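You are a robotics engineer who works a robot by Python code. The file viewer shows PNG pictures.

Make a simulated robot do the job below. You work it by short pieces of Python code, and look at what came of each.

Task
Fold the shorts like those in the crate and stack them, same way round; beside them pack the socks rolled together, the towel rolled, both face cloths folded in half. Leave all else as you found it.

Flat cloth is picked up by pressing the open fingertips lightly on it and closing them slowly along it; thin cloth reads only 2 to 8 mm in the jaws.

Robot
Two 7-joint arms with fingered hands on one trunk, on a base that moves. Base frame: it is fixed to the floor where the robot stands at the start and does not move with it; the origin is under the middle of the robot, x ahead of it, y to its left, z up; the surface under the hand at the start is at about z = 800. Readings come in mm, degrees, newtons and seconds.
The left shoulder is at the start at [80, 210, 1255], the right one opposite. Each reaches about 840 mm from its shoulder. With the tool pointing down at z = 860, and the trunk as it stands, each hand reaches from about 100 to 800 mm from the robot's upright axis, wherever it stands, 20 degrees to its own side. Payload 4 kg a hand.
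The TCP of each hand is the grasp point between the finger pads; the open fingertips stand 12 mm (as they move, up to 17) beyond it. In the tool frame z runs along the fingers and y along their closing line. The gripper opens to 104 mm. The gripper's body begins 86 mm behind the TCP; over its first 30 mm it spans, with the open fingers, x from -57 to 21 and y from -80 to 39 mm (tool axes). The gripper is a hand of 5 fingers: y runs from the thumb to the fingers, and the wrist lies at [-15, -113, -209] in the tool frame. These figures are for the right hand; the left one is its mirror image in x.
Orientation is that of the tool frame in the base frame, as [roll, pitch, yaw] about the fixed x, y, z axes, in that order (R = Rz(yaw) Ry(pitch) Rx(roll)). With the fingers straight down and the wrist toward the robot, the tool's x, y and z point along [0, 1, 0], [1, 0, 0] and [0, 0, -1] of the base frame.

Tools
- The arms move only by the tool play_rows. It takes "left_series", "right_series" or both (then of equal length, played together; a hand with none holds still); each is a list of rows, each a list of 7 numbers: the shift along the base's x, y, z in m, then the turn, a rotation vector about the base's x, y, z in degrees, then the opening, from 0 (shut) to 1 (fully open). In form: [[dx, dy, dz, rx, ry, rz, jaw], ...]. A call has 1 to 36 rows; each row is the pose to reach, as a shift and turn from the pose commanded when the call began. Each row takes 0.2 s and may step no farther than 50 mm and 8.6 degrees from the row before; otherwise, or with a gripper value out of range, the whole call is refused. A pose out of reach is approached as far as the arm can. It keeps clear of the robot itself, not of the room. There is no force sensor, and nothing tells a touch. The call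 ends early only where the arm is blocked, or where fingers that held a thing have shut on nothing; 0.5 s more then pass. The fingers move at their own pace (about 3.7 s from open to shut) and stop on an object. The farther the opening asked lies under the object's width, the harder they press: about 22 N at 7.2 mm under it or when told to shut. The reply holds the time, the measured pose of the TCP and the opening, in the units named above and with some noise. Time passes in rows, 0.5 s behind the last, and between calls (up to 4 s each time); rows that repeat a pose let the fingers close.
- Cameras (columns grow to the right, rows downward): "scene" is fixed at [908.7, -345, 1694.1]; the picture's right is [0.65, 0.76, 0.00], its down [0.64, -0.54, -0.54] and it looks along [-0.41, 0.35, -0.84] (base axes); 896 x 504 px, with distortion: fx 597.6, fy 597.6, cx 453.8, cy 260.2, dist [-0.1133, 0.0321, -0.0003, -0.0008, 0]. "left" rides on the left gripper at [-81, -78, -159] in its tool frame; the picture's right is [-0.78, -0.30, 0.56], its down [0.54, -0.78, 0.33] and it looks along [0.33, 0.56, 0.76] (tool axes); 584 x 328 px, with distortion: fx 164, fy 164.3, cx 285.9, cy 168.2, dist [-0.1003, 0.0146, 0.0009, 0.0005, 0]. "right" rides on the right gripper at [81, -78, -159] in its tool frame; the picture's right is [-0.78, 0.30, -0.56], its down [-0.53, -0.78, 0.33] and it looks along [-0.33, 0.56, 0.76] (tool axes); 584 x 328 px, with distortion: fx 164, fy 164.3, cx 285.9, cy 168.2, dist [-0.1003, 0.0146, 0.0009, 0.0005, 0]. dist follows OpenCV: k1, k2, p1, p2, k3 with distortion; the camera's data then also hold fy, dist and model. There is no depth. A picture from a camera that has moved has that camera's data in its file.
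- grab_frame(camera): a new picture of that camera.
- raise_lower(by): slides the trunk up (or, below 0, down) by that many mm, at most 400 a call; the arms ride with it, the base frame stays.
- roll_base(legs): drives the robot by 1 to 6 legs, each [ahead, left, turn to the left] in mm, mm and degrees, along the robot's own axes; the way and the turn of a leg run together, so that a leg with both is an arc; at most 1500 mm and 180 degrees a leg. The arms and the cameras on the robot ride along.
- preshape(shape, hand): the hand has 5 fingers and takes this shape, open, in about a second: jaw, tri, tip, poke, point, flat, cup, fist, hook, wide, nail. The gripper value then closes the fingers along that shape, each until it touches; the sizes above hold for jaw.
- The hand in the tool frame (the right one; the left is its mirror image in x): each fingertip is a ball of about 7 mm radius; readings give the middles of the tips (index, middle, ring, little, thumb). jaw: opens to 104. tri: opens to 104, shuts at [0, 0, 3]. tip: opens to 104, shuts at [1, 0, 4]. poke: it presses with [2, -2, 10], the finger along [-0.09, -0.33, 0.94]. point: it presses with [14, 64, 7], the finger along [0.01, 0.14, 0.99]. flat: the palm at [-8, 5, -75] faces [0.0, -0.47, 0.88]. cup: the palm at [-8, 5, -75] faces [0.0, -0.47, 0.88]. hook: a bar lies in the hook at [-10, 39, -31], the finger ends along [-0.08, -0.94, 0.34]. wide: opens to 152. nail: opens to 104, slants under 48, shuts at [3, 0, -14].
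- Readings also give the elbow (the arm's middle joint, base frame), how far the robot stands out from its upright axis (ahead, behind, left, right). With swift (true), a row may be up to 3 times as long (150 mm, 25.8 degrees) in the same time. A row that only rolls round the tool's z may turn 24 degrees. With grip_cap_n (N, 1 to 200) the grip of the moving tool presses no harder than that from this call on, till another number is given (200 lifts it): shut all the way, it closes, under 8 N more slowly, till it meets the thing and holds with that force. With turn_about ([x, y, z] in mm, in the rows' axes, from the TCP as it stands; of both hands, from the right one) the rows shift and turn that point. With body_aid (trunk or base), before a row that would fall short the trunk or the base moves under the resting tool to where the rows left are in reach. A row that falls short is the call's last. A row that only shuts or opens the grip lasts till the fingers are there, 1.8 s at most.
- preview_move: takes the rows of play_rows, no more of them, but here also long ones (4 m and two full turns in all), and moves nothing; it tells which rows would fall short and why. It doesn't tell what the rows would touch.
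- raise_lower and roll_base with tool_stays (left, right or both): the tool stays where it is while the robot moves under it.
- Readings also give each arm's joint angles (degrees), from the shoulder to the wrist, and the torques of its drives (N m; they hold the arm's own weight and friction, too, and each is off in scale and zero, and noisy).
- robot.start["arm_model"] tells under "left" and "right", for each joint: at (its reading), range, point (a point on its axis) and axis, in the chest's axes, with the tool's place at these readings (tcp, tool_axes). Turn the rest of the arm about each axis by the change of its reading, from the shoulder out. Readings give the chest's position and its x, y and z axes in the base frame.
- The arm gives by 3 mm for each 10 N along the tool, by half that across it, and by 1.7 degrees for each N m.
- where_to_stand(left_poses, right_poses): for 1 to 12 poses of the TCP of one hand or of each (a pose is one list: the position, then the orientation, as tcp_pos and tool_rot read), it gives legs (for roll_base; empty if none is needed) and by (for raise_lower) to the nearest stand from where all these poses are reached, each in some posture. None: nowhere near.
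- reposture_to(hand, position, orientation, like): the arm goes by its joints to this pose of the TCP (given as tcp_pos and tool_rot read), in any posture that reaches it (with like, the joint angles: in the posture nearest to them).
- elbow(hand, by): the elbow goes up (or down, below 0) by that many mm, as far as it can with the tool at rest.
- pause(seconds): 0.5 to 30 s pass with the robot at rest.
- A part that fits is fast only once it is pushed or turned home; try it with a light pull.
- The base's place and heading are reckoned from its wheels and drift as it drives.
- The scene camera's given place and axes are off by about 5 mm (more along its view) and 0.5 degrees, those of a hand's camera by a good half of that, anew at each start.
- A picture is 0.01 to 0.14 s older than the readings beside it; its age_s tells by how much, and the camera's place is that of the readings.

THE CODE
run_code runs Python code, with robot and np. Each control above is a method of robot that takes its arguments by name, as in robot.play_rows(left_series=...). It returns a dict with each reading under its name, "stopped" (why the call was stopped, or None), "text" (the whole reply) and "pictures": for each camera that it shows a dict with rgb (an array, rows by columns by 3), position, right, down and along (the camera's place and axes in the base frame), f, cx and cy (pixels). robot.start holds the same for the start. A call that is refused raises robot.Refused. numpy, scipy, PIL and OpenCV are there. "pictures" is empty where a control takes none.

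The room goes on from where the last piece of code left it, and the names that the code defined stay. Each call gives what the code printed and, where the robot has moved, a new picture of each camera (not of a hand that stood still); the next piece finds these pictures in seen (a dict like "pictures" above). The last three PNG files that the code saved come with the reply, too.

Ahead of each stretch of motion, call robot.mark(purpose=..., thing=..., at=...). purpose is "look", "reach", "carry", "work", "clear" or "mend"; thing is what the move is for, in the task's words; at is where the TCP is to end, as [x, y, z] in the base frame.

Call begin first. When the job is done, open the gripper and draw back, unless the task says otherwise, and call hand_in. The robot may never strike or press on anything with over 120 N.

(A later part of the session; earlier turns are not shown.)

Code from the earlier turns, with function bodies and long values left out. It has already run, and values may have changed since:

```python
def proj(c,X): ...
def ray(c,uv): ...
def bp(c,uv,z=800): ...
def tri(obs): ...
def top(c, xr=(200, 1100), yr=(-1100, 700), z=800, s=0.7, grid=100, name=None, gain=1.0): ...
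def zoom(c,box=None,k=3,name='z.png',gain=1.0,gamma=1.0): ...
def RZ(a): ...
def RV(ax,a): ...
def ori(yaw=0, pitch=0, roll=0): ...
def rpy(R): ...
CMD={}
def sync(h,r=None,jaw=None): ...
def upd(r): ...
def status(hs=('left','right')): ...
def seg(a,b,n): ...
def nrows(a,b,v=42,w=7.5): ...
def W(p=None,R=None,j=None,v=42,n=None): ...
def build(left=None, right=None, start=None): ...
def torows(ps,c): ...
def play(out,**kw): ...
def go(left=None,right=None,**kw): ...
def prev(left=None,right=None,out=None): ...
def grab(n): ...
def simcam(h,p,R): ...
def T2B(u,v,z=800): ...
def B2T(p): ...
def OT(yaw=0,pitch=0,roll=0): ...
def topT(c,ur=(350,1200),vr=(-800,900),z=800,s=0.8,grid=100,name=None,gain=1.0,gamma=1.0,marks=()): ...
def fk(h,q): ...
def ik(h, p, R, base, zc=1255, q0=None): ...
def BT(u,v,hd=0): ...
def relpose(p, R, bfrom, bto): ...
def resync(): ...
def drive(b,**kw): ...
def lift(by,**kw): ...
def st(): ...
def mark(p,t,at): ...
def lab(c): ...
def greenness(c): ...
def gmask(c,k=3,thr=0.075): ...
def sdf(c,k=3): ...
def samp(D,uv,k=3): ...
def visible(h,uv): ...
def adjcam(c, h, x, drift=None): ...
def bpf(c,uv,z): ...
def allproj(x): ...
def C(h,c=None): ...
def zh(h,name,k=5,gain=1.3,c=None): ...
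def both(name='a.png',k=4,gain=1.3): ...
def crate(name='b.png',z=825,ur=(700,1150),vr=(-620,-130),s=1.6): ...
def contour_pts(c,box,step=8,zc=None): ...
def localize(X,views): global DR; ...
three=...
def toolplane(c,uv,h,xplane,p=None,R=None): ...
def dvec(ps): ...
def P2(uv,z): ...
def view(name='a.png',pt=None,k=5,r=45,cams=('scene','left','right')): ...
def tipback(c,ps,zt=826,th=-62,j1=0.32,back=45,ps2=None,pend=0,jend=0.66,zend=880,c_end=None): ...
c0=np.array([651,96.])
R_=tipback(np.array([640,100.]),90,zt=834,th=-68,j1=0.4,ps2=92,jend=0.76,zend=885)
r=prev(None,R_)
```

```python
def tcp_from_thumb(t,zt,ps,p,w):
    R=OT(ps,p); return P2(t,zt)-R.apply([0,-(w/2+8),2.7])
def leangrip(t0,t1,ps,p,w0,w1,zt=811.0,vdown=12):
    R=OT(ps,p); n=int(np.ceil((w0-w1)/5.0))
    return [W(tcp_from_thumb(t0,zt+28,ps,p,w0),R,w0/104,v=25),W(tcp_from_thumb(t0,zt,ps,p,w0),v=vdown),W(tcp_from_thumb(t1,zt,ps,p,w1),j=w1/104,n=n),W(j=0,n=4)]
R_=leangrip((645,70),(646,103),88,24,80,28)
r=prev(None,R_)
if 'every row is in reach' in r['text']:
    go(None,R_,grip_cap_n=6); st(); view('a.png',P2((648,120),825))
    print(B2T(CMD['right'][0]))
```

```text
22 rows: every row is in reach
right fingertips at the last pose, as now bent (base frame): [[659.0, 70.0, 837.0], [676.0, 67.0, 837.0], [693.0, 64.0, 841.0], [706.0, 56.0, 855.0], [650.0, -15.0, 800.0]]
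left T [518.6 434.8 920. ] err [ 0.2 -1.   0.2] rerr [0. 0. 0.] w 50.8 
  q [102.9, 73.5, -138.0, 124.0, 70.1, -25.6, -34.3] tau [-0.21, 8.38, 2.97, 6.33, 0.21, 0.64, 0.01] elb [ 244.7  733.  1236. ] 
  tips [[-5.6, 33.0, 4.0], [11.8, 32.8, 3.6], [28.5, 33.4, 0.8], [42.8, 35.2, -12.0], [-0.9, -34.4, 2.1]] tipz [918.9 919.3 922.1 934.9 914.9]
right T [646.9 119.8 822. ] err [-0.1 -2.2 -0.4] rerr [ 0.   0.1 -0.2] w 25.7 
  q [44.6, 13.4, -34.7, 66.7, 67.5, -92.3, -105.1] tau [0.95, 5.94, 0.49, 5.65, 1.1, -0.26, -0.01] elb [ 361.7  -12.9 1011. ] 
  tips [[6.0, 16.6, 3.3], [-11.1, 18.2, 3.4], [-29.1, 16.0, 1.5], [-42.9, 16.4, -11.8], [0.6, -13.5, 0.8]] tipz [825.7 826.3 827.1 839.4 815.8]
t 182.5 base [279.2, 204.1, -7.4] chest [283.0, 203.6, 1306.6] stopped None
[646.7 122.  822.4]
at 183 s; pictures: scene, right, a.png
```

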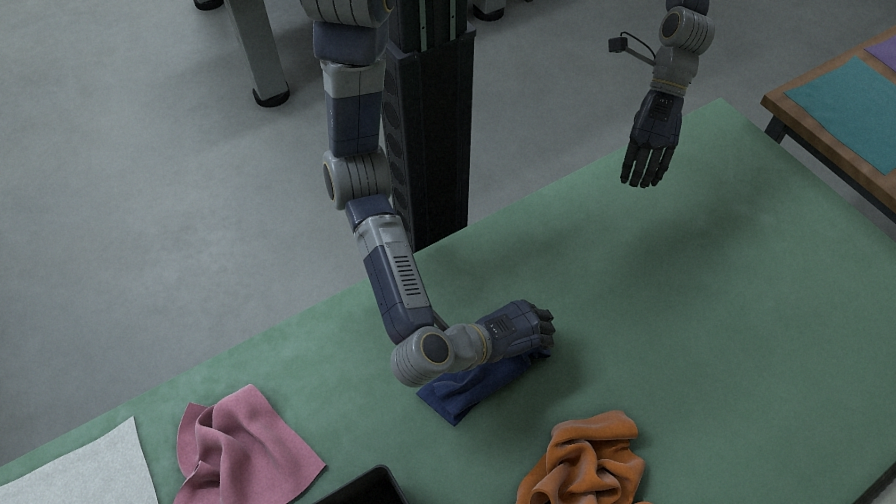

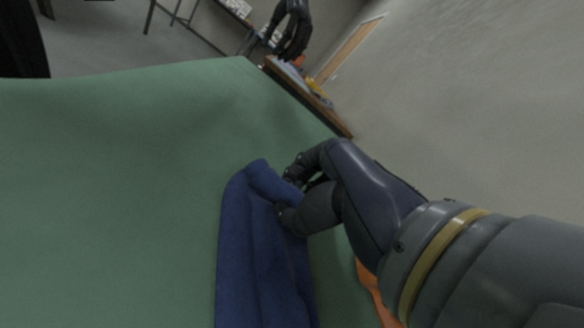

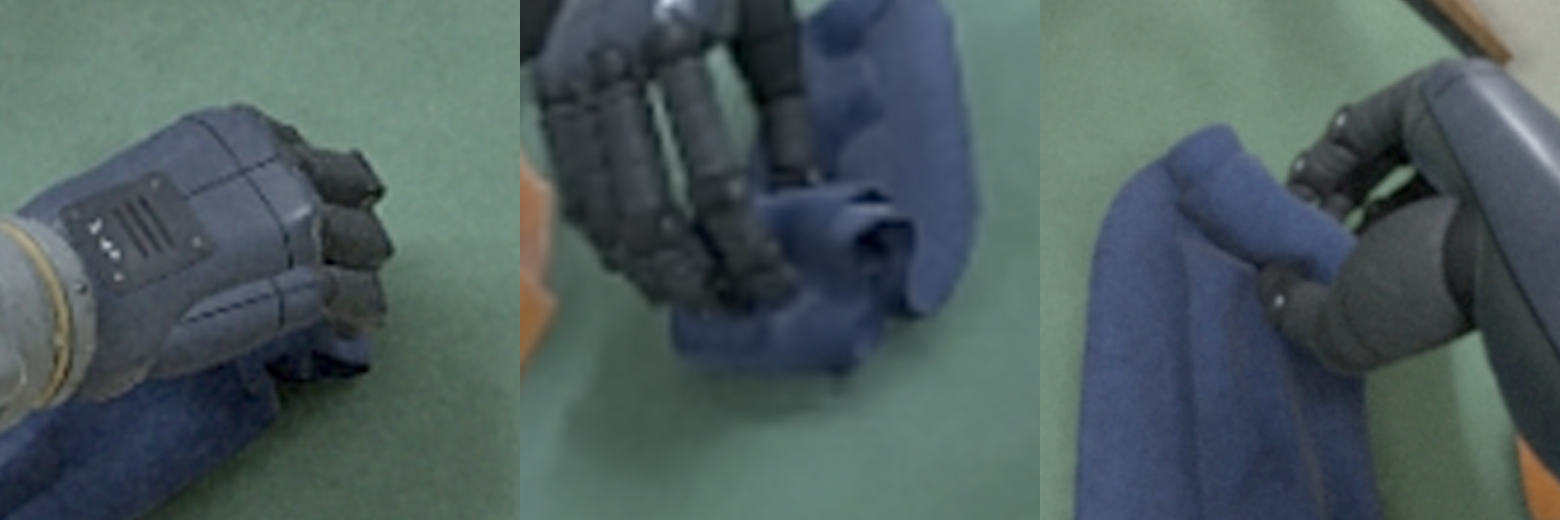

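```python
c=np.array([642,112.]); ps=98; e=dvec(ps)
R_=[W(P2((645,116),848),OT(92,0),v=14),W(P2(c,856),OT(ps,-78)),W(P2(c+10*e,845),v=8)]
R2=[W(P2(c+14*e,849),j=0.45,n=4),W(P2(c+55*e,853),j=0.6,v=16),W(P2(c+55*e,885),OT(ps,-30),j=0.74,v=20),W(P2(c+20*e,888),OT(95,0),j=0.8)]
r=prev(None,R_+R2)
if 'every row is in reach' in r['text']:
    go(None,R_); st(); view('c.png',P2(c,825),r=50); go(None,R2); view('b.png',P2(c,815),r=50); three((500,780),(-240,240),s=1.4,z=820,vert=True)
```

```text
36 rows: every row is in reach
right fingertips at the last pose, as now bent (base frame): [[647.0, 54.0, 885.0], [664.0, 55.0, 885.0], [680.0, 52.0, 887.0], [695.0, 52.0, 900.0], [651.0, 23.0, 887.0]]
left T [518.6 435.3 919.9] err [ 0.3 -0.5  0.1] rerr [0. 0. 0.] w 50.8 
  q [103.0, 73.6, -138.0, 124.2, 70.0, -25.7, -34.2] tau [-0.54, 8.29, 3.11, 6.14, 0.26, 0.63, -0.02] elb [ 244.7  733.  1236. ] 
  tips [[-5.6, 33.0, 4.0], [11.8, 32.8, 3.6], [28.5, 33.4, 0.8], [42.8, 35.2, -12.0], [-0.9, -34.4, 2.1]] tipz [918.8 919.2 922.  934.8 914.8]
right T [640.6 120.8 844.4] err [-0.2 -1.1 -0.6] rerr [ 0.3 -0.  -0.1] w 15.5 
  q [-7.8, 33.6, -63.7, 58.6, 5.6, -109.3, -39.1] tau [1.2, 9.07, 1.09, 4.89, -0.62, -0.61, -0.07] elb [ 490.6   38.2 1051. ] 
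  tips [[5.9, 12.6, 2.7], [-10.8, 14.3, 3.3], [-27.3, 10.5, -0.3], [-42.3, 11.4, -12.3], [1.0, -12.0, 1.6]] tipz [831.5 829.7 834.2 835.9 855.8]
t 186.3 base [279.2, 204.1, -7.4] chest [283.5, 204.4, 1306.0] stopped None
at 191 s; pictures: scene, right, c.png, b.png, a.png
```

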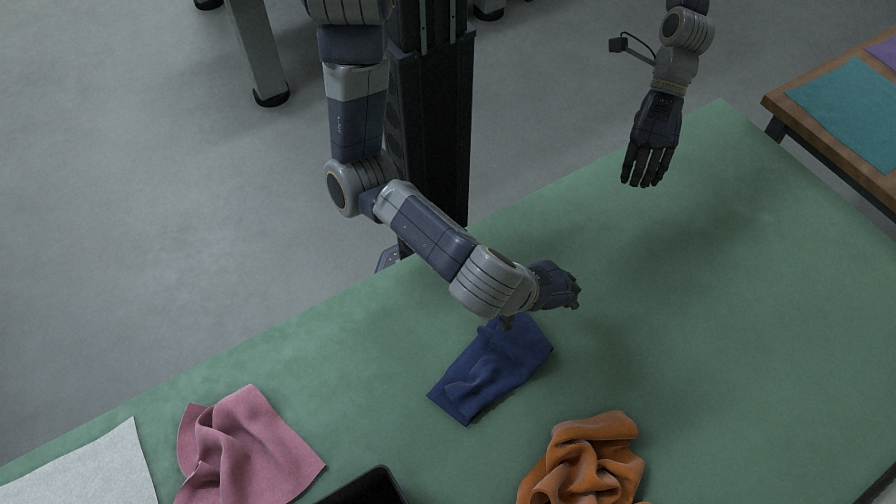

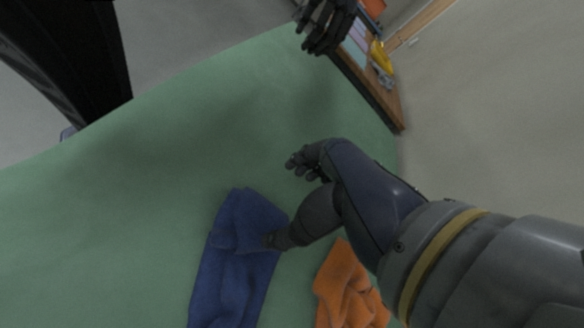

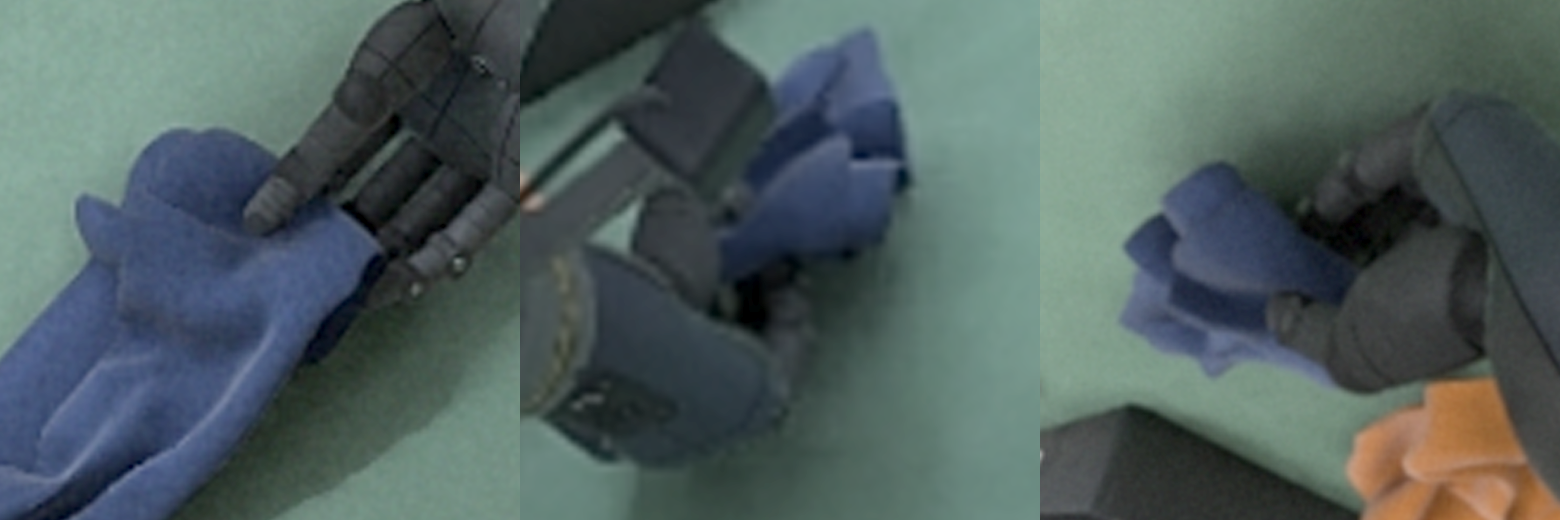

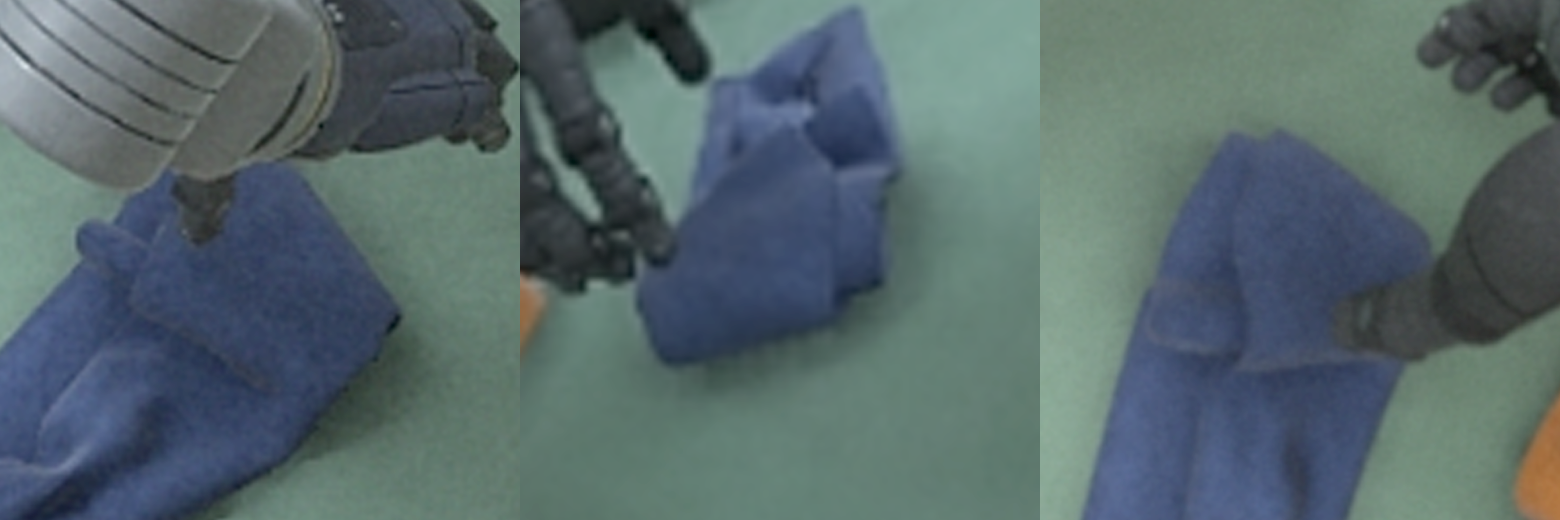

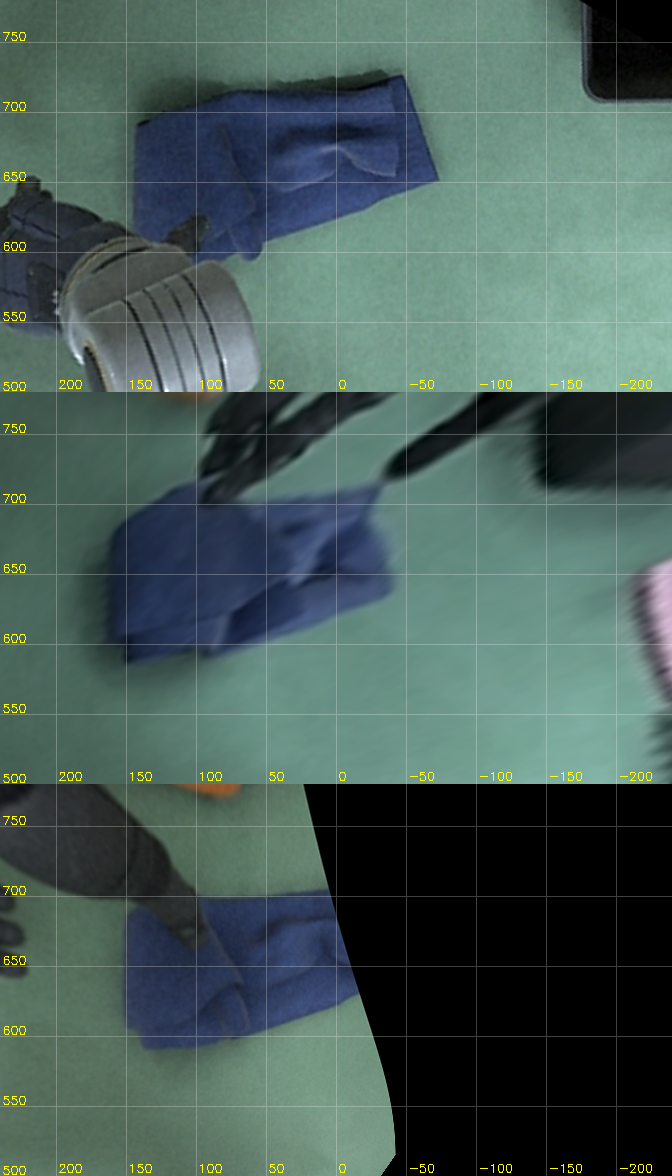

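```python
R_=leangrip((647,58),(643,98),94,3,91,34,zt=811.5)
r=prev(None,R_)
if 'every row is in reach' in r['text']:
    go(None,R_,grip_cap_n=6); st(); view('a.png',P2((645,120),825))
    print(B2T(CMD['right'][0]))
```

```text
21 rows: every row is in reach
right fingertips at the last pose, as now bent (base frame): [[650.0, 76.0, 814.0], [667.0, 75.0, 814.0], [684.0, 75.0, 817.0], [699.0, 72.0, 833.0], [649.0, -21.0, 809.0]]
left T [518.6 434.9 919.9] err [ 0.3 -0.9  0.1] rerr [0. 0. 0.] w 50.8 
  q [102.9, 73.6, -137.9, 124.2, 70.1, -25.7, -34.2] tau [-0.16, 8.47, 2.87, 6.41, 0.21, 0.64, 0.0] elb [ 244.7  733.  1235. ] 
  tips [[-5.6, 33.0, 4.0], [11.8, 32.8, 3.6], [28.5, 33.4, 0.8], [42.8, 35.2, -12.0], [-0.9, -34.4, 2.1]] tipz [918.8 919.2 922.  934.8 914.8]
right T [641.6 121.7 815.3] err [ 0.1 -1.1 -0.2] rerr [0.1 0.1 0.1] w 34.0 
  q [35.6, 12.3, -35.9, 77.9, 47.2, -91.1, -94.4] tau [0.93, 5.14, 0.32, 5.38, 0.95, -0.08, -0.05] elb [ 364.5   -4.4 1009. ] 
  tips [[6.0, 24.7, 2.6], [-11.5, 23.6, 2.6], [-27.9, 21.0, -0.1], [-43.1, 24.0, -11.5], [0.2, -18.9, 2.4]] tipz [814.1 814.  816.5 828.  811.9]
t 196.7 base [279.2, 204.1, -7.4] chest [283.1, 203.7, 1305.9] stopped None
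[641.3 122.8 815.5]
at 198 s; pictures: scene, right, a.png
```

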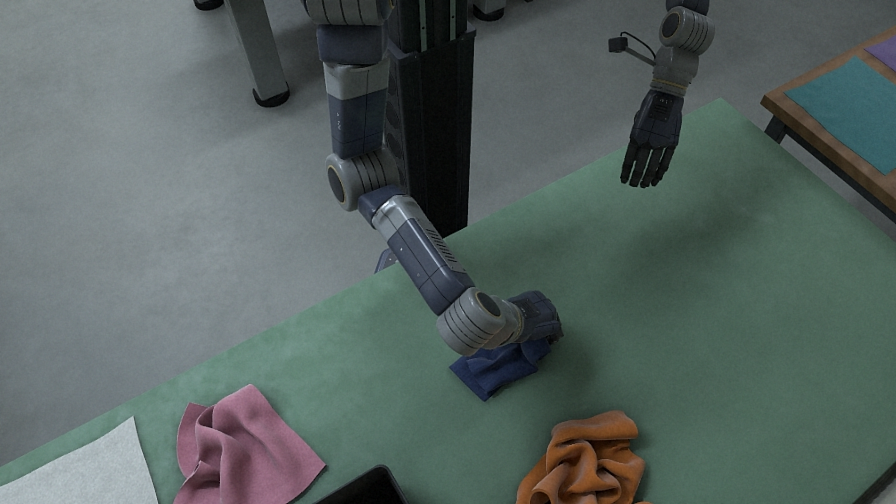

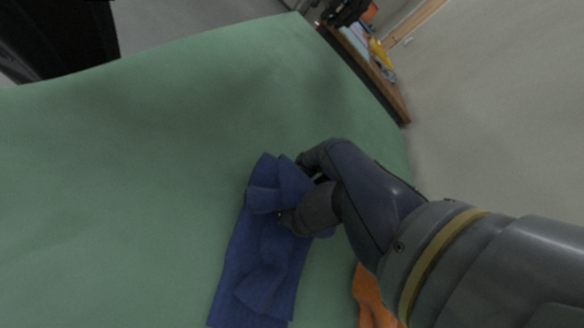

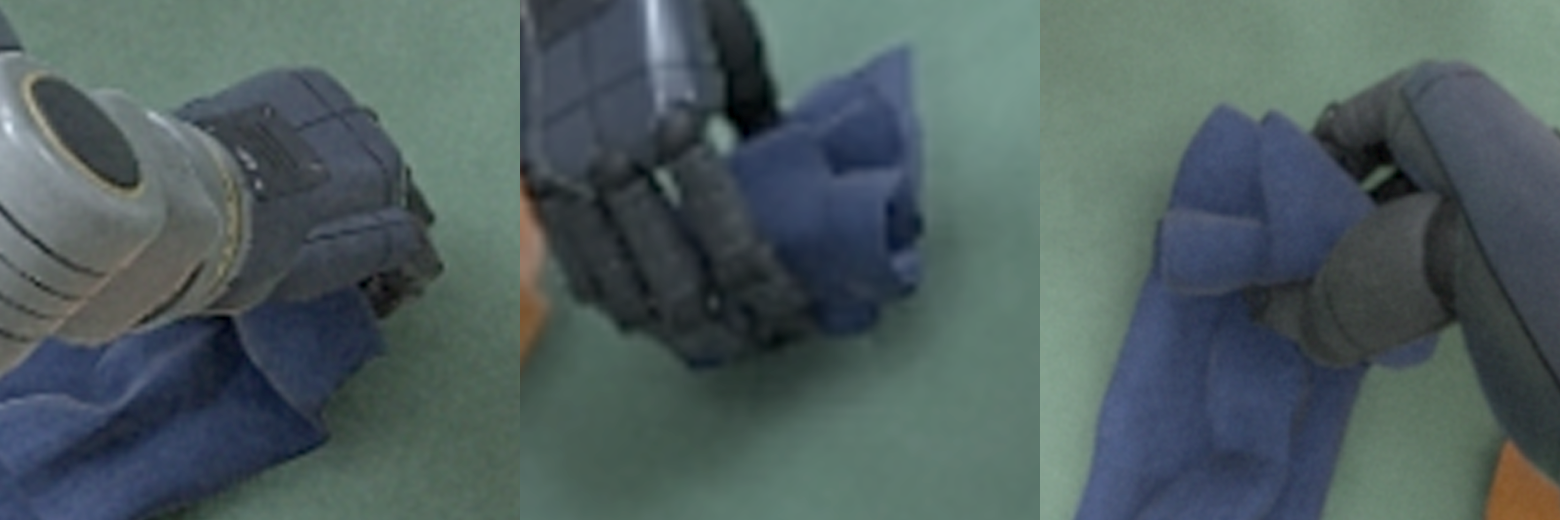

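```python
def tip2(c,ps,c_start,z1=850,z2=846,th=-80,j1=0.48,jend=0.8,pend=0,zend=890,ps_end=None):
    e=dvec(ps); c=np.array(c,float)
    return [W(P2(c_start,z1-12),OT(ps,-15),v=14),W(P2(c,z1),OT(ps,th)),W(P2(c+4*e,z2),v=8)],[W(P2(c+8*e,z2+6),j=j1,n=4),W(P2(c+60*e,z2+10),j=j1+0.15,v=18),W(P2(c+62*e,zend-3),OT(ps,-30),j=jend-0.05,v=20),W(P2(c+25*e,zend),OT(ps if ps_end is None else ps_end,pend),j=jend)]
R_,R2=tip2((640,105),98,(641,116))
r=prev(None,R_+R2)
if 'every row is in reach' in r['text']:
    go(None,R_); st(); view('c.png',P2(c,825),r=50); go(None,R2); view('b.png',P2(c,815),r=50); three((500,780),(-140,240),s=1.6,z=825,vert=True)
```

```text
31 rows: every row is in reach
right fingertips at the last pose, as now bent (base frame): [[643.0, 55.0, 886.0], [660.0, 54.0, 886.0], [677.0, 50.0, 890.0], [692.0, 52.0, 902.0], [648.0, 21.0, 888.0]]
left T [518.5 435.2 919.9] err [ 0.2 -0.6  0.1] rerr [0. 0. 0.] w 50.8 
  q [103.0, 73.5, -138.0, 124.1, 69.9, -25.6, -34.2] tau [-0.32, 7.9, 2.87, 6.34, 0.27, 0.64, -0.02] elb [ 244.7  733.  1236. ] 
  tips [[-5.6, 33.0, 4.0], [11.8, 32.8, 3.6], [28.5, 33.4, 0.8], [42.8, 35.2, -12.0], [-0.9, -34.4, 2.1]] tipz [918.8 919.2 922.  934.8 914.8]
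right T [640.1 107.8 845.9] err [ 0.5 -1.2 -0.1] rerr [ 0.  0. -0.] w 15.2 
  q [-7.8, 31.1, -60.3, 58.9, -0.4, -110.2, -41.8] tau [1.22, 8.77, 1.18, 4.94, -0.56, -0.6, -0.06] elb [ 478.7   36.5 1045. ] 
  tips [[6.2, 14.0, 2.1], [-11.4, 14.0, 4.2], [-28.4, 11.9, 0.8], [-42.5, 12.5, -12.4], [1.0, -15.4, 2.8]] tipz [831.7 831.4 834.  835.7 860.6]
t 200.6 base [279.2, 204.1, -7.4] chest [283.5, 204.2, 1306.5] stopped None
at 205 s; pictures: scene, right, c.png, b.png, a.png
```

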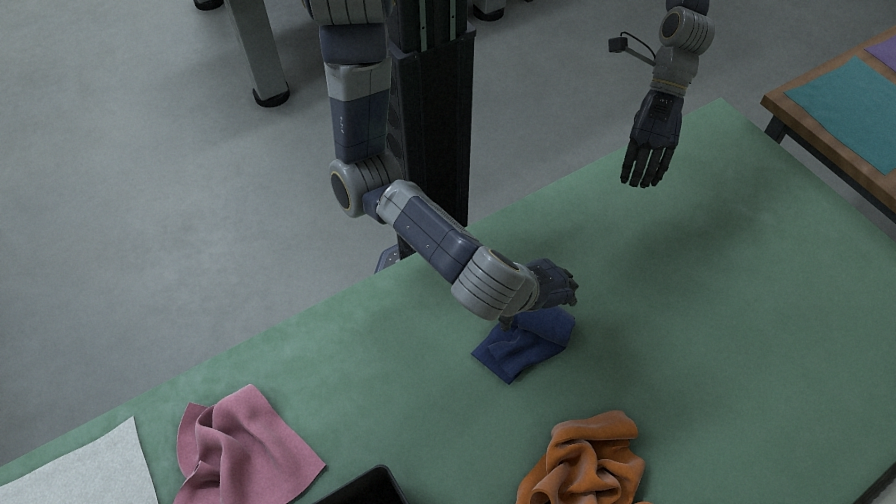

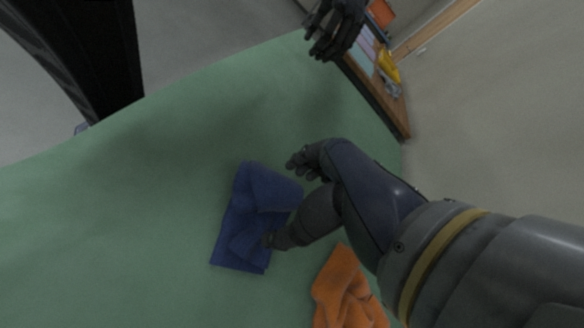

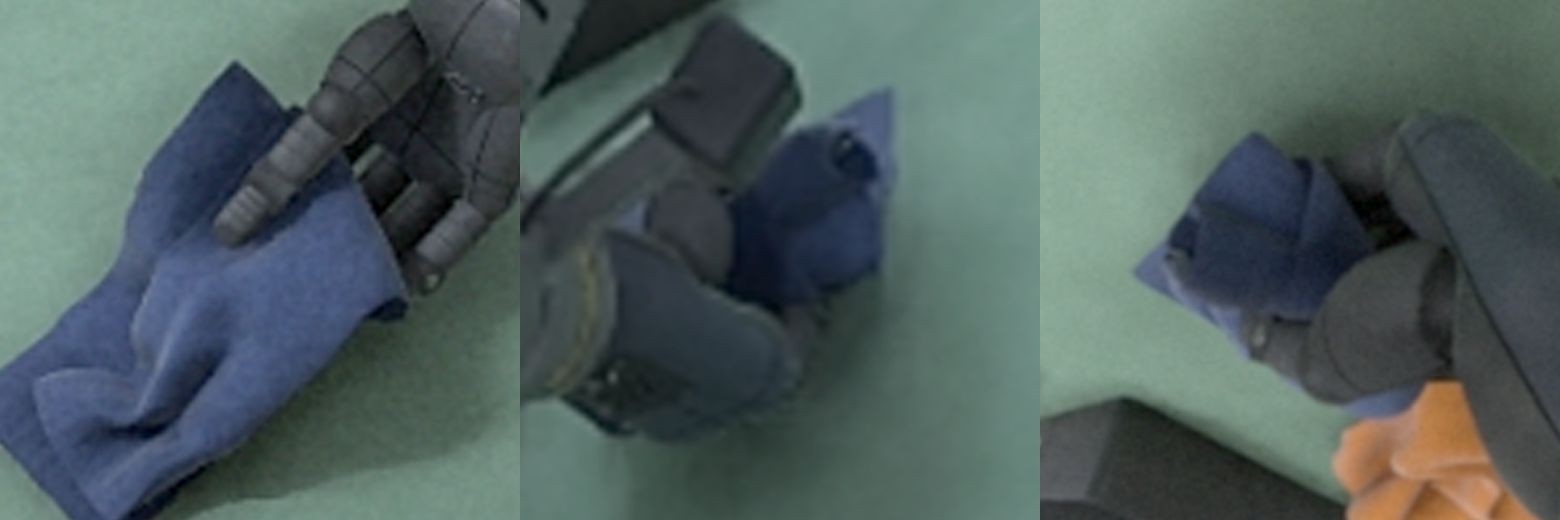

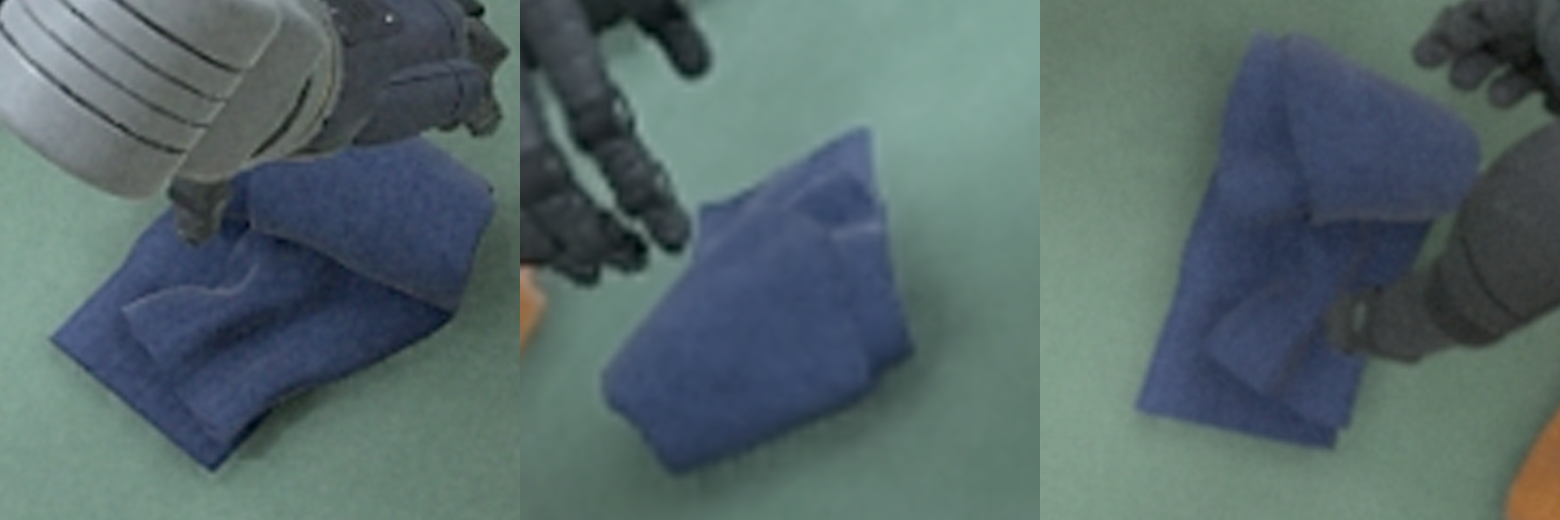

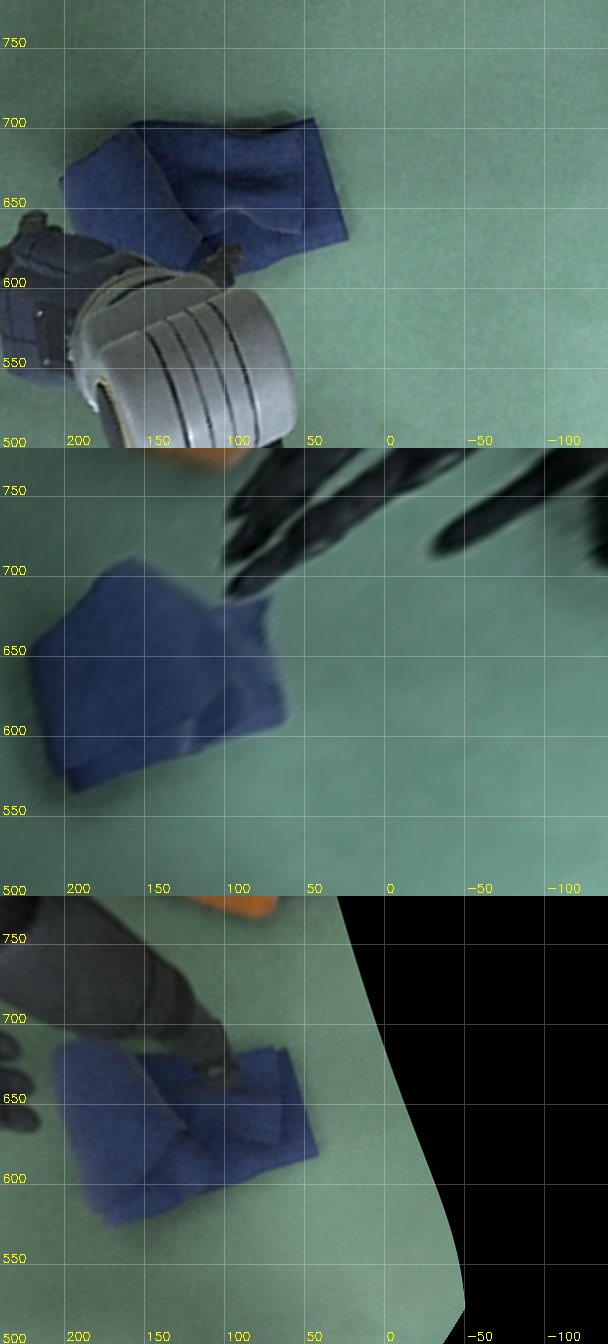

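```python
e=dvec(104); t0=np.array([650,99.])
R_=leangrip(t0,t0+38*e,104,2,97,38,zt=811.5)
r=prev(None,R_)
if 'every row is in reach' in r['text']:
    go(None,R_,grip_cap_n=6); st(); view('a.png',P2((635,160),825))
    print(B2T(CMD['right'][0]))
```

```text
22 rows: every row is in reach
right fingertips at the last pose, as now bent (base frame): [[640.0, 115.0, 812.0], [657.0, 118.0, 813.0], [674.0, 119.0, 817.0], [689.0, 120.0, 832.0], [656.0, 19.0, 810.0]]
left T [518.6 435.  919.9] err [ 0.3 -0.8  0.1] rerr [0. 0. 0.] w 50.8 
  q [102.9, 73.5, -138.0, 124.0, 70.1, -25.6, -34.3] tau [-0.18, 8.66, 2.91, 6.36, 0.19, 0.65, -0.02] elb [ 244.7  733.  1236. ] 
  tips [[-5.6, 33.0, 4.0], [11.8, 32.8, 3.6], [28.5, 33.4, 0.8], [42.8, 35.2, -12.0], [-0.9, -34.4, 2.1]] tipz [918.8 919.2 922.  934.8 914.8]
right T [635.  160.8 815.3] err [ 0.6 -1.3  0.2] rerr [ 0.2  0.  -0. ] w 39.3 
  q [24.6, 14.5, -33.6, 75.6, 47.0, -91.7, -95.6] tau [0.92, 5.36, 0.42, 5.35, 0.92, -0.07, -0.03] elb [ 381.3   -2.  1012. ] 
  tips [[5.8, 26.5, 3.9], [-11.0, 27.7, 2.8], [-26.9, 25.1, -0.1], [-42.9, 27.4, -11.6], [0.4, -23.7, 2.1]] tipz [812.4 813.6 816.4 827.9 812.3]
t 211.0 base [279.2, 204.1, -7.4] chest [283.1, 203.8, 1306.6] stopped None
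[634.3 162.  815.1]
at 211 s; pictures: scene, right, a.png
```

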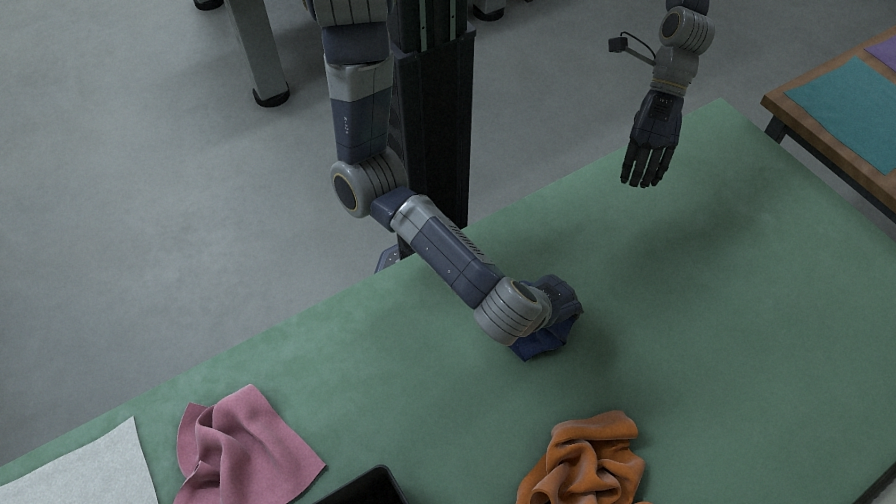

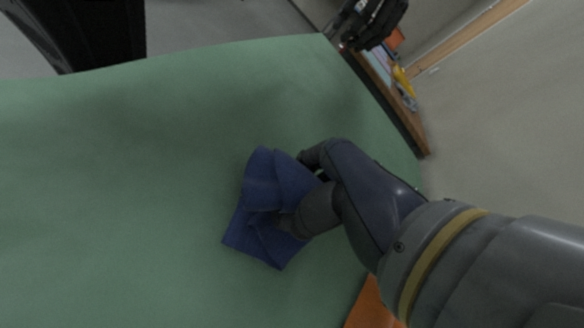

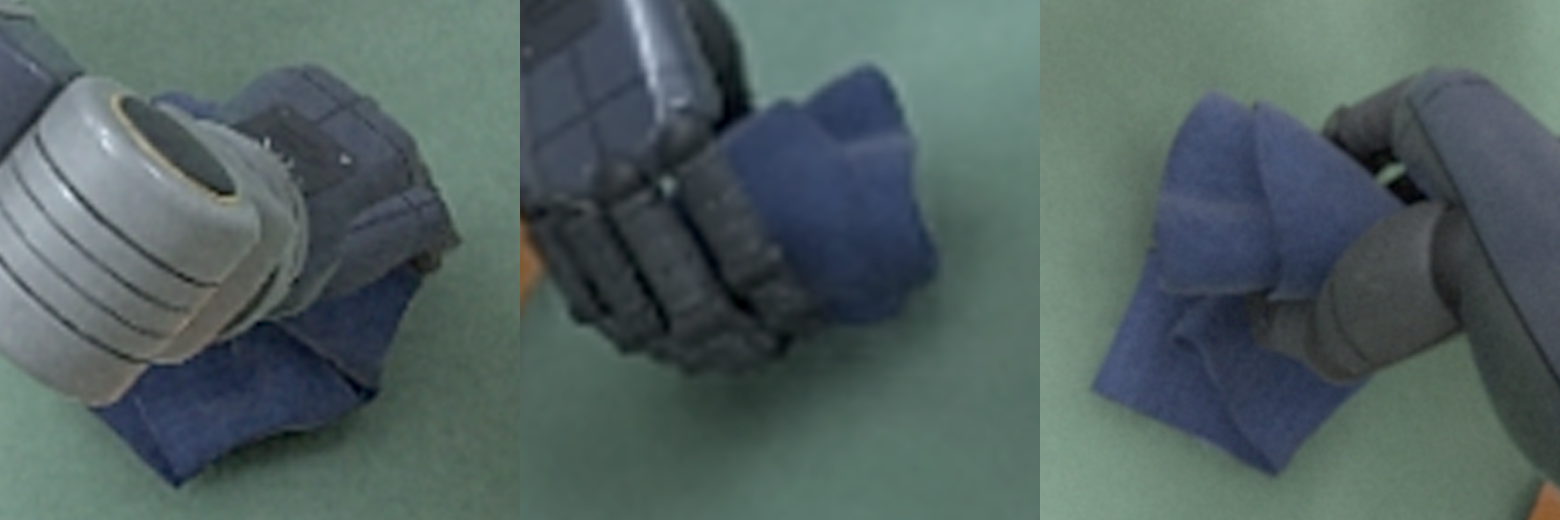

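```python
ps=104; e=dvec(ps); c=np.array([640,120.])
R_=[W(P2((636,150),838),OT(ps,-15),v=14),W(P2(c,848),OT(ps,-80)),W(P2(c+2*e,834),OT(ps,-62))]
R2=[W(P2(c+6*e,840),OT(ps,-58),j=0.5,n=5),W(P2(c+45*e,843),OT(ps,-45),j=0.68,v=12),W(P2(c+62*e,890),OT(ps,-22),j=0.8,v=20),W(P2(c+30*e,895),OT(100,0),j=0.9)]
r=prev(None,R_+R2)
if 'every row is in reach' in r['text']:
    go(None,R_); st(); view('c.png',P2(c,825),r=50); go(None,R2); view('b.png',P2(c+20*e,815),r=50); three((500,780),(-100,280),s=1.6,z=825,vert=True)
```

```text
31 rows: every row is in reach
right fingertips at the last pose, as now bent (base frame): [[641.0, 78.0, 891.0], [658.0, 81.0, 892.0], [674.0, 78.0, 895.0], [690.0, 79.0, 907.0], [648.0, 35.0, 893.0]]
left T [518.6 435.1 919.9] err [ 0.3 -0.7  0.1] rerr [0. 0. 0.] w 50.8 
  q [102.9, 73.5, -138.0, 124.1, 70.1, -25.6, -34.3] tau [-0.31, 8.71, 2.92, 6.27, 0.16, 0.61, 0.02] elb [ 244.7  733.  1236. ] 
  tips [[-5.6, 33.0, 4.0], [11.8, 32.8, 3.6], [28.5, 33.4, 0.8], [42.8, 35.2, -12.0], [-0.9, -34.4, 2.1]] tipz [918.8 919.2 922.  934.8 914.8]
right T [640.2 121.  833.9] err [ 0.6 -1.  -0.1] rerr [ 0.1 -0.1  0.1] w 19.1 
  q [2.3, 22.9, -55.8, 74.3, -1.4, -102.4, -54.7] tau [0.5, 7.59, 0.82, 5.14, -0.47, -0.39, 0.01] elb [ 437.8   13.3 1026. ] 
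  tips [[6.0, 16.4, 4.0], [-11.1, 16.5, 2.8], [-28.1, 12.5, 1.2], [-42.1, 13.3, -11.8], [-0.1, -15.1, 2.3]] tipz [817.5 818.  822.4 827.8 846.1]
t 214.8 base [279.2, 204.1, -7.4] chest [283.3, 204.0, 1306.5] stopped None
at 219 s; pictures: scene, right, c.png, b.png, a.png
```

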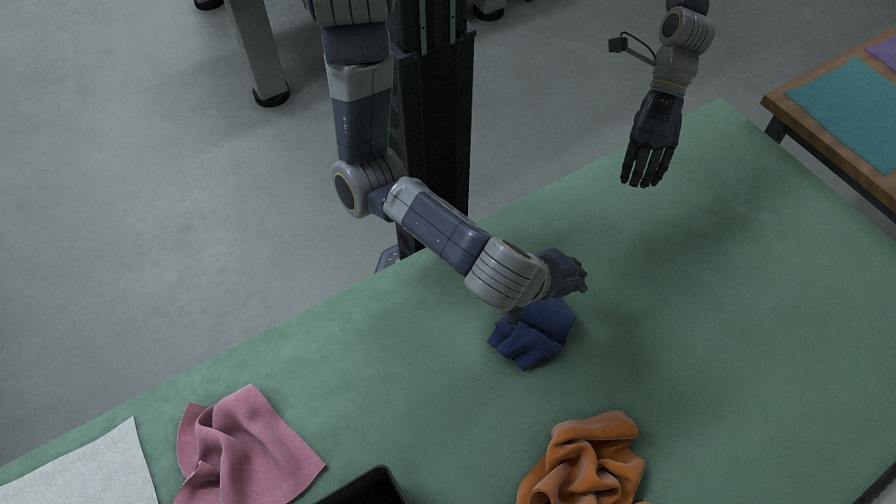

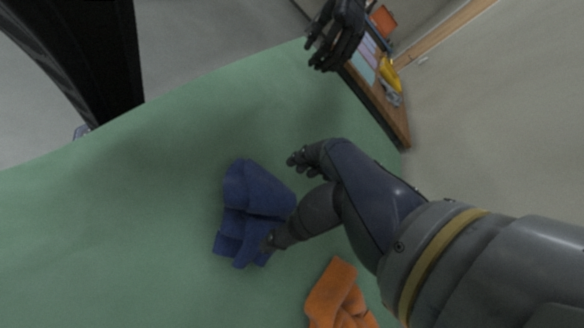

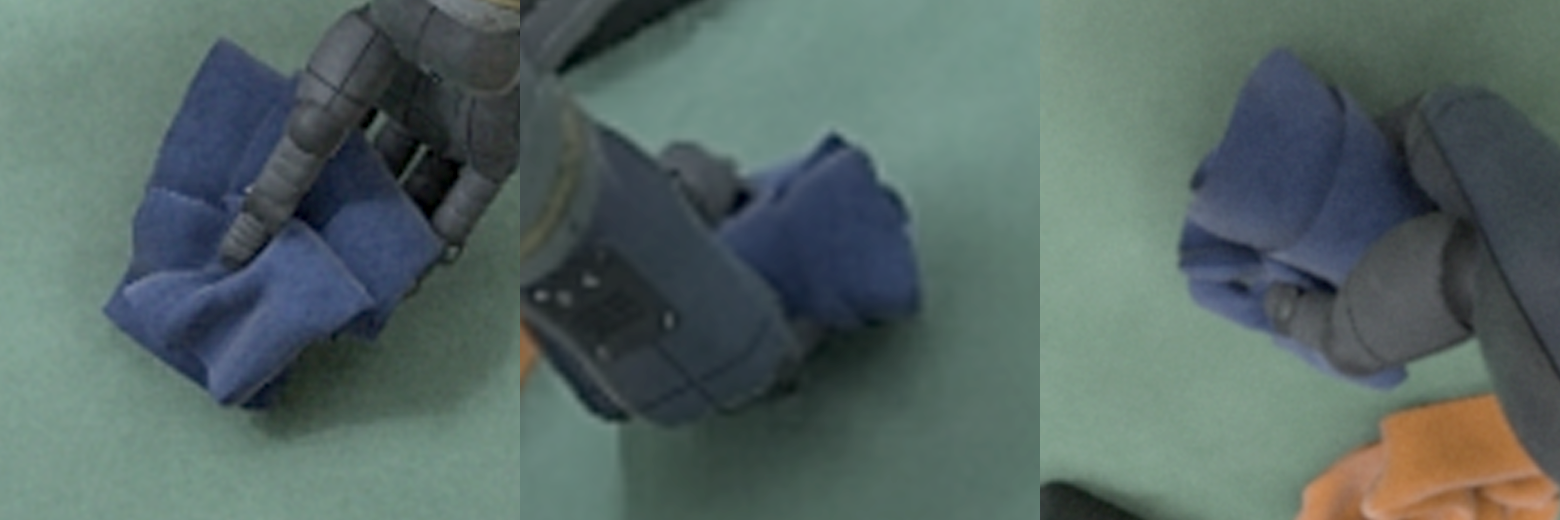

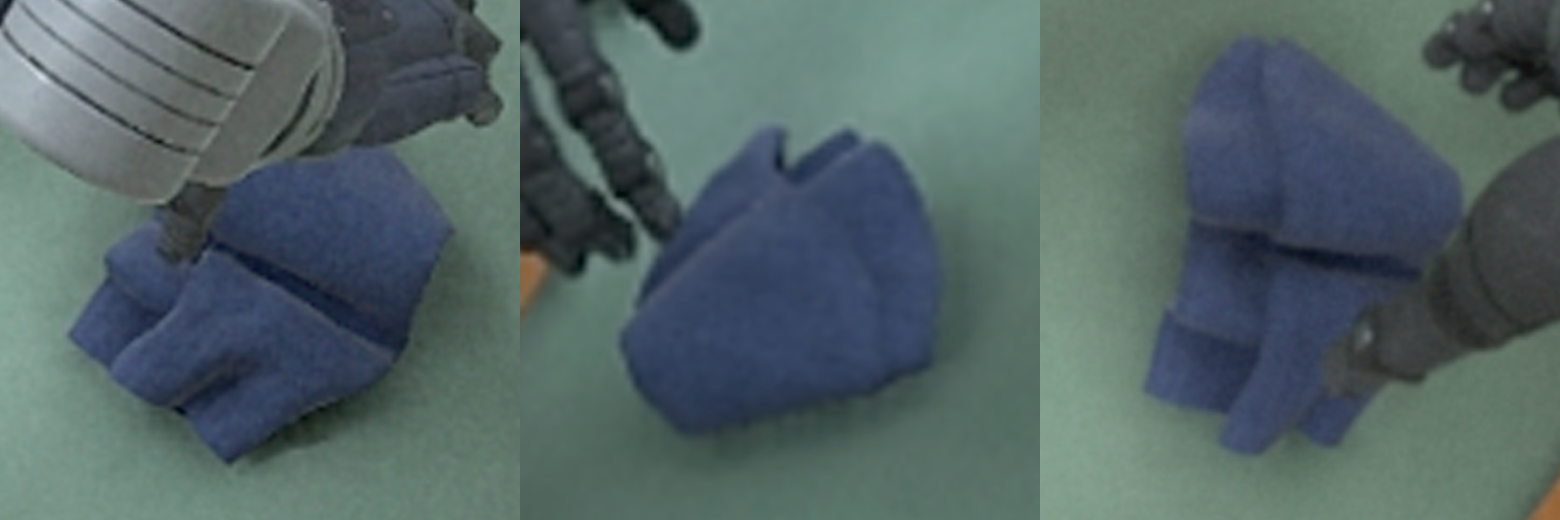

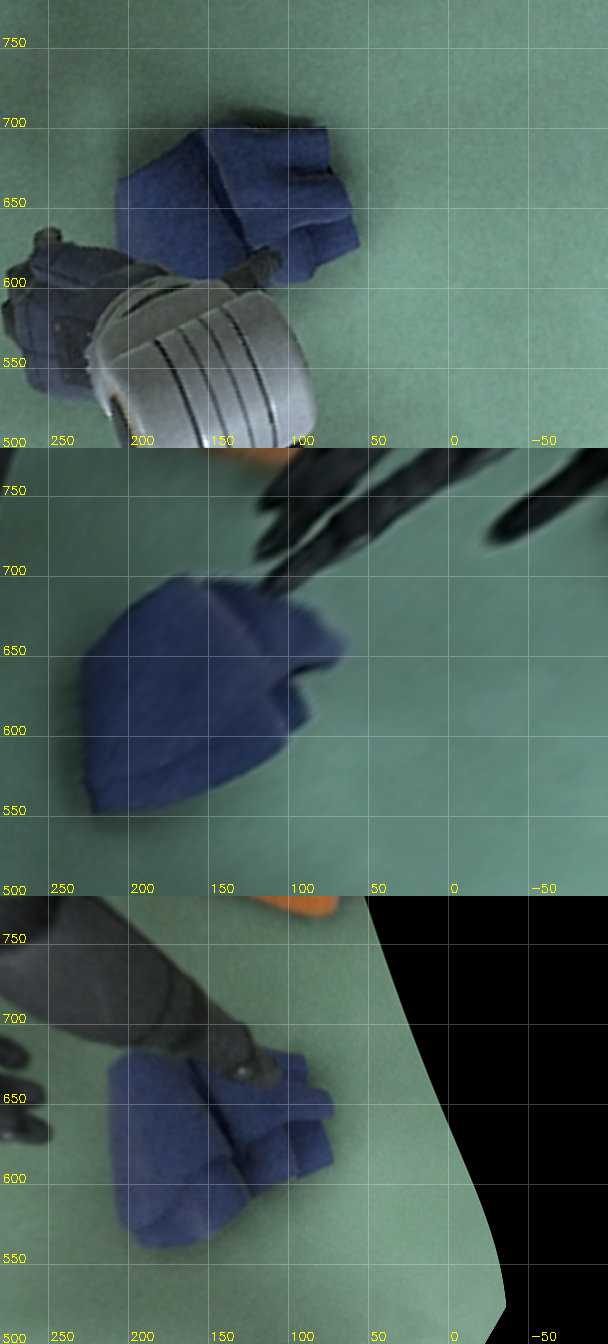

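```python
upd(robot.preshape(shape='wide',hand='right')); CMD['right'][2]=1.0; st()
```

```text
left T [518.5 435.  919.9] err [ 0.2 -0.8  0.1] rerr [0. 0. 0.] w 50.8 
  q [102.9, 73.5, -138.0, 124.1, 70.1, -25.6, -34.3] tau [-0.26, 8.5, 2.98, 6.28, 0.2, 0.62, 0.02] elb [ 244.7  733.  1236. ] 
  tips [[-5.6, 33.0, 4.0], [11.8, 32.8, 3.6], [28.5, 33.4, 0.8], [42.8, 35.2, -12.0], [-0.9, -34.4, 2.1]] tipz [918.8 919.2 922.  934.8 914.8]
right T [633.2 147.9 895.1] err [ 0.3 -1.3  0.1] rerr [0.3 0.  0. ] w 150.8 
  q [24.5, 14.9, -29.9, 91.2, 45.9, -102.8, -83.7] tau [0.85, 6.29, 0.52, 5.53, 0.95, 0.14, -0.01] elb [ 382.1   -0.8 1012. ] 
  tips [[6.5, 80.6, -12.7], [-10.2, 81.5, -11.7], [-27.8, 78.9, -13.7], [-44.6, 74.1, -33.1], [1.1, -83.0, -14.4]] tipz [908.2 907.2 909.2 928.6 909.1]
t 219.5 base [279.2, 204.1, -7.4] chest [283.2, 203.8, 1306.5] stopped None
at 219 s; pictures: scene, right
```

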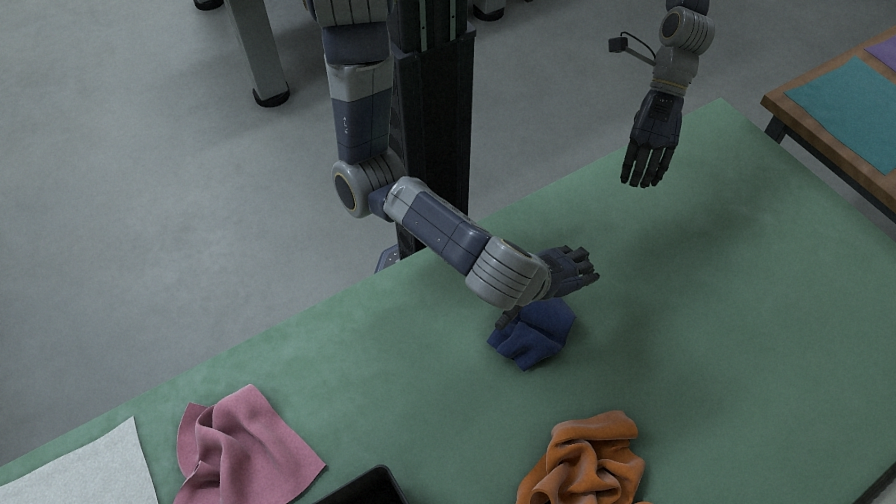

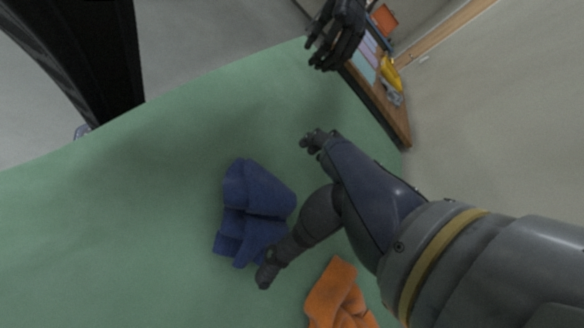

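```python
c0=np.array([634,151.])
go(None,[W(P2(c0,832),OT(100,0),0.85,n=5)]); st(); view('a.png',P2((635,140),825),r=55)
```

```text
left T [518.5 435.  919.9] err [ 0.2 -0.8  0.1] rerr [0. 0. 0.] w 50.8 
  q [102.9, 73.5, -138.0, 124.1, 70.1, -25.6, -34.3] tau [-0.26, 8.33, 2.89, 6.35, 0.22, 0.65, -0.01] elb [ 244.7  733.  1236. ] 
  tips [[-5.6, 33.0, 4.0], [11.8, 32.8, 3.6], [28.5, 33.4, 0.8], [42.8, 35.2, -12.0], [-0.9, -34.4, 2.1]] tipz [918.8 919.2 922.  934.8 914.8]
right T [634.1 149.6 831.5] err [-0.1 -1.4 -0.5] rerr [0.2 0.  0. ] w 130.0 
  q [24.3, 12.3, -30.2, 81.5, 43.4, -93.9, -91.8] tau [1.14, 5.94, 0.49, 6.11, 0.95, -0.09, -0.03] elb [ 370.2    4.5 1010. ] 
  tips [[5.9, 68.8, -4.4], [-11.0, 71.3, -2.9], [-27.5, 72.8, -8.7], [-44.8, 69.8, -28.7], [0.0, -72.4, -6.8]] tipz [836.1 834.6 840.5 860.4 838. ]
t 221.1 base [279.2, 204.1, -7.4] chest [283.1, 203.8, 1306.5] stopped None
at 221 s; pictures: scene, right, a.png
```

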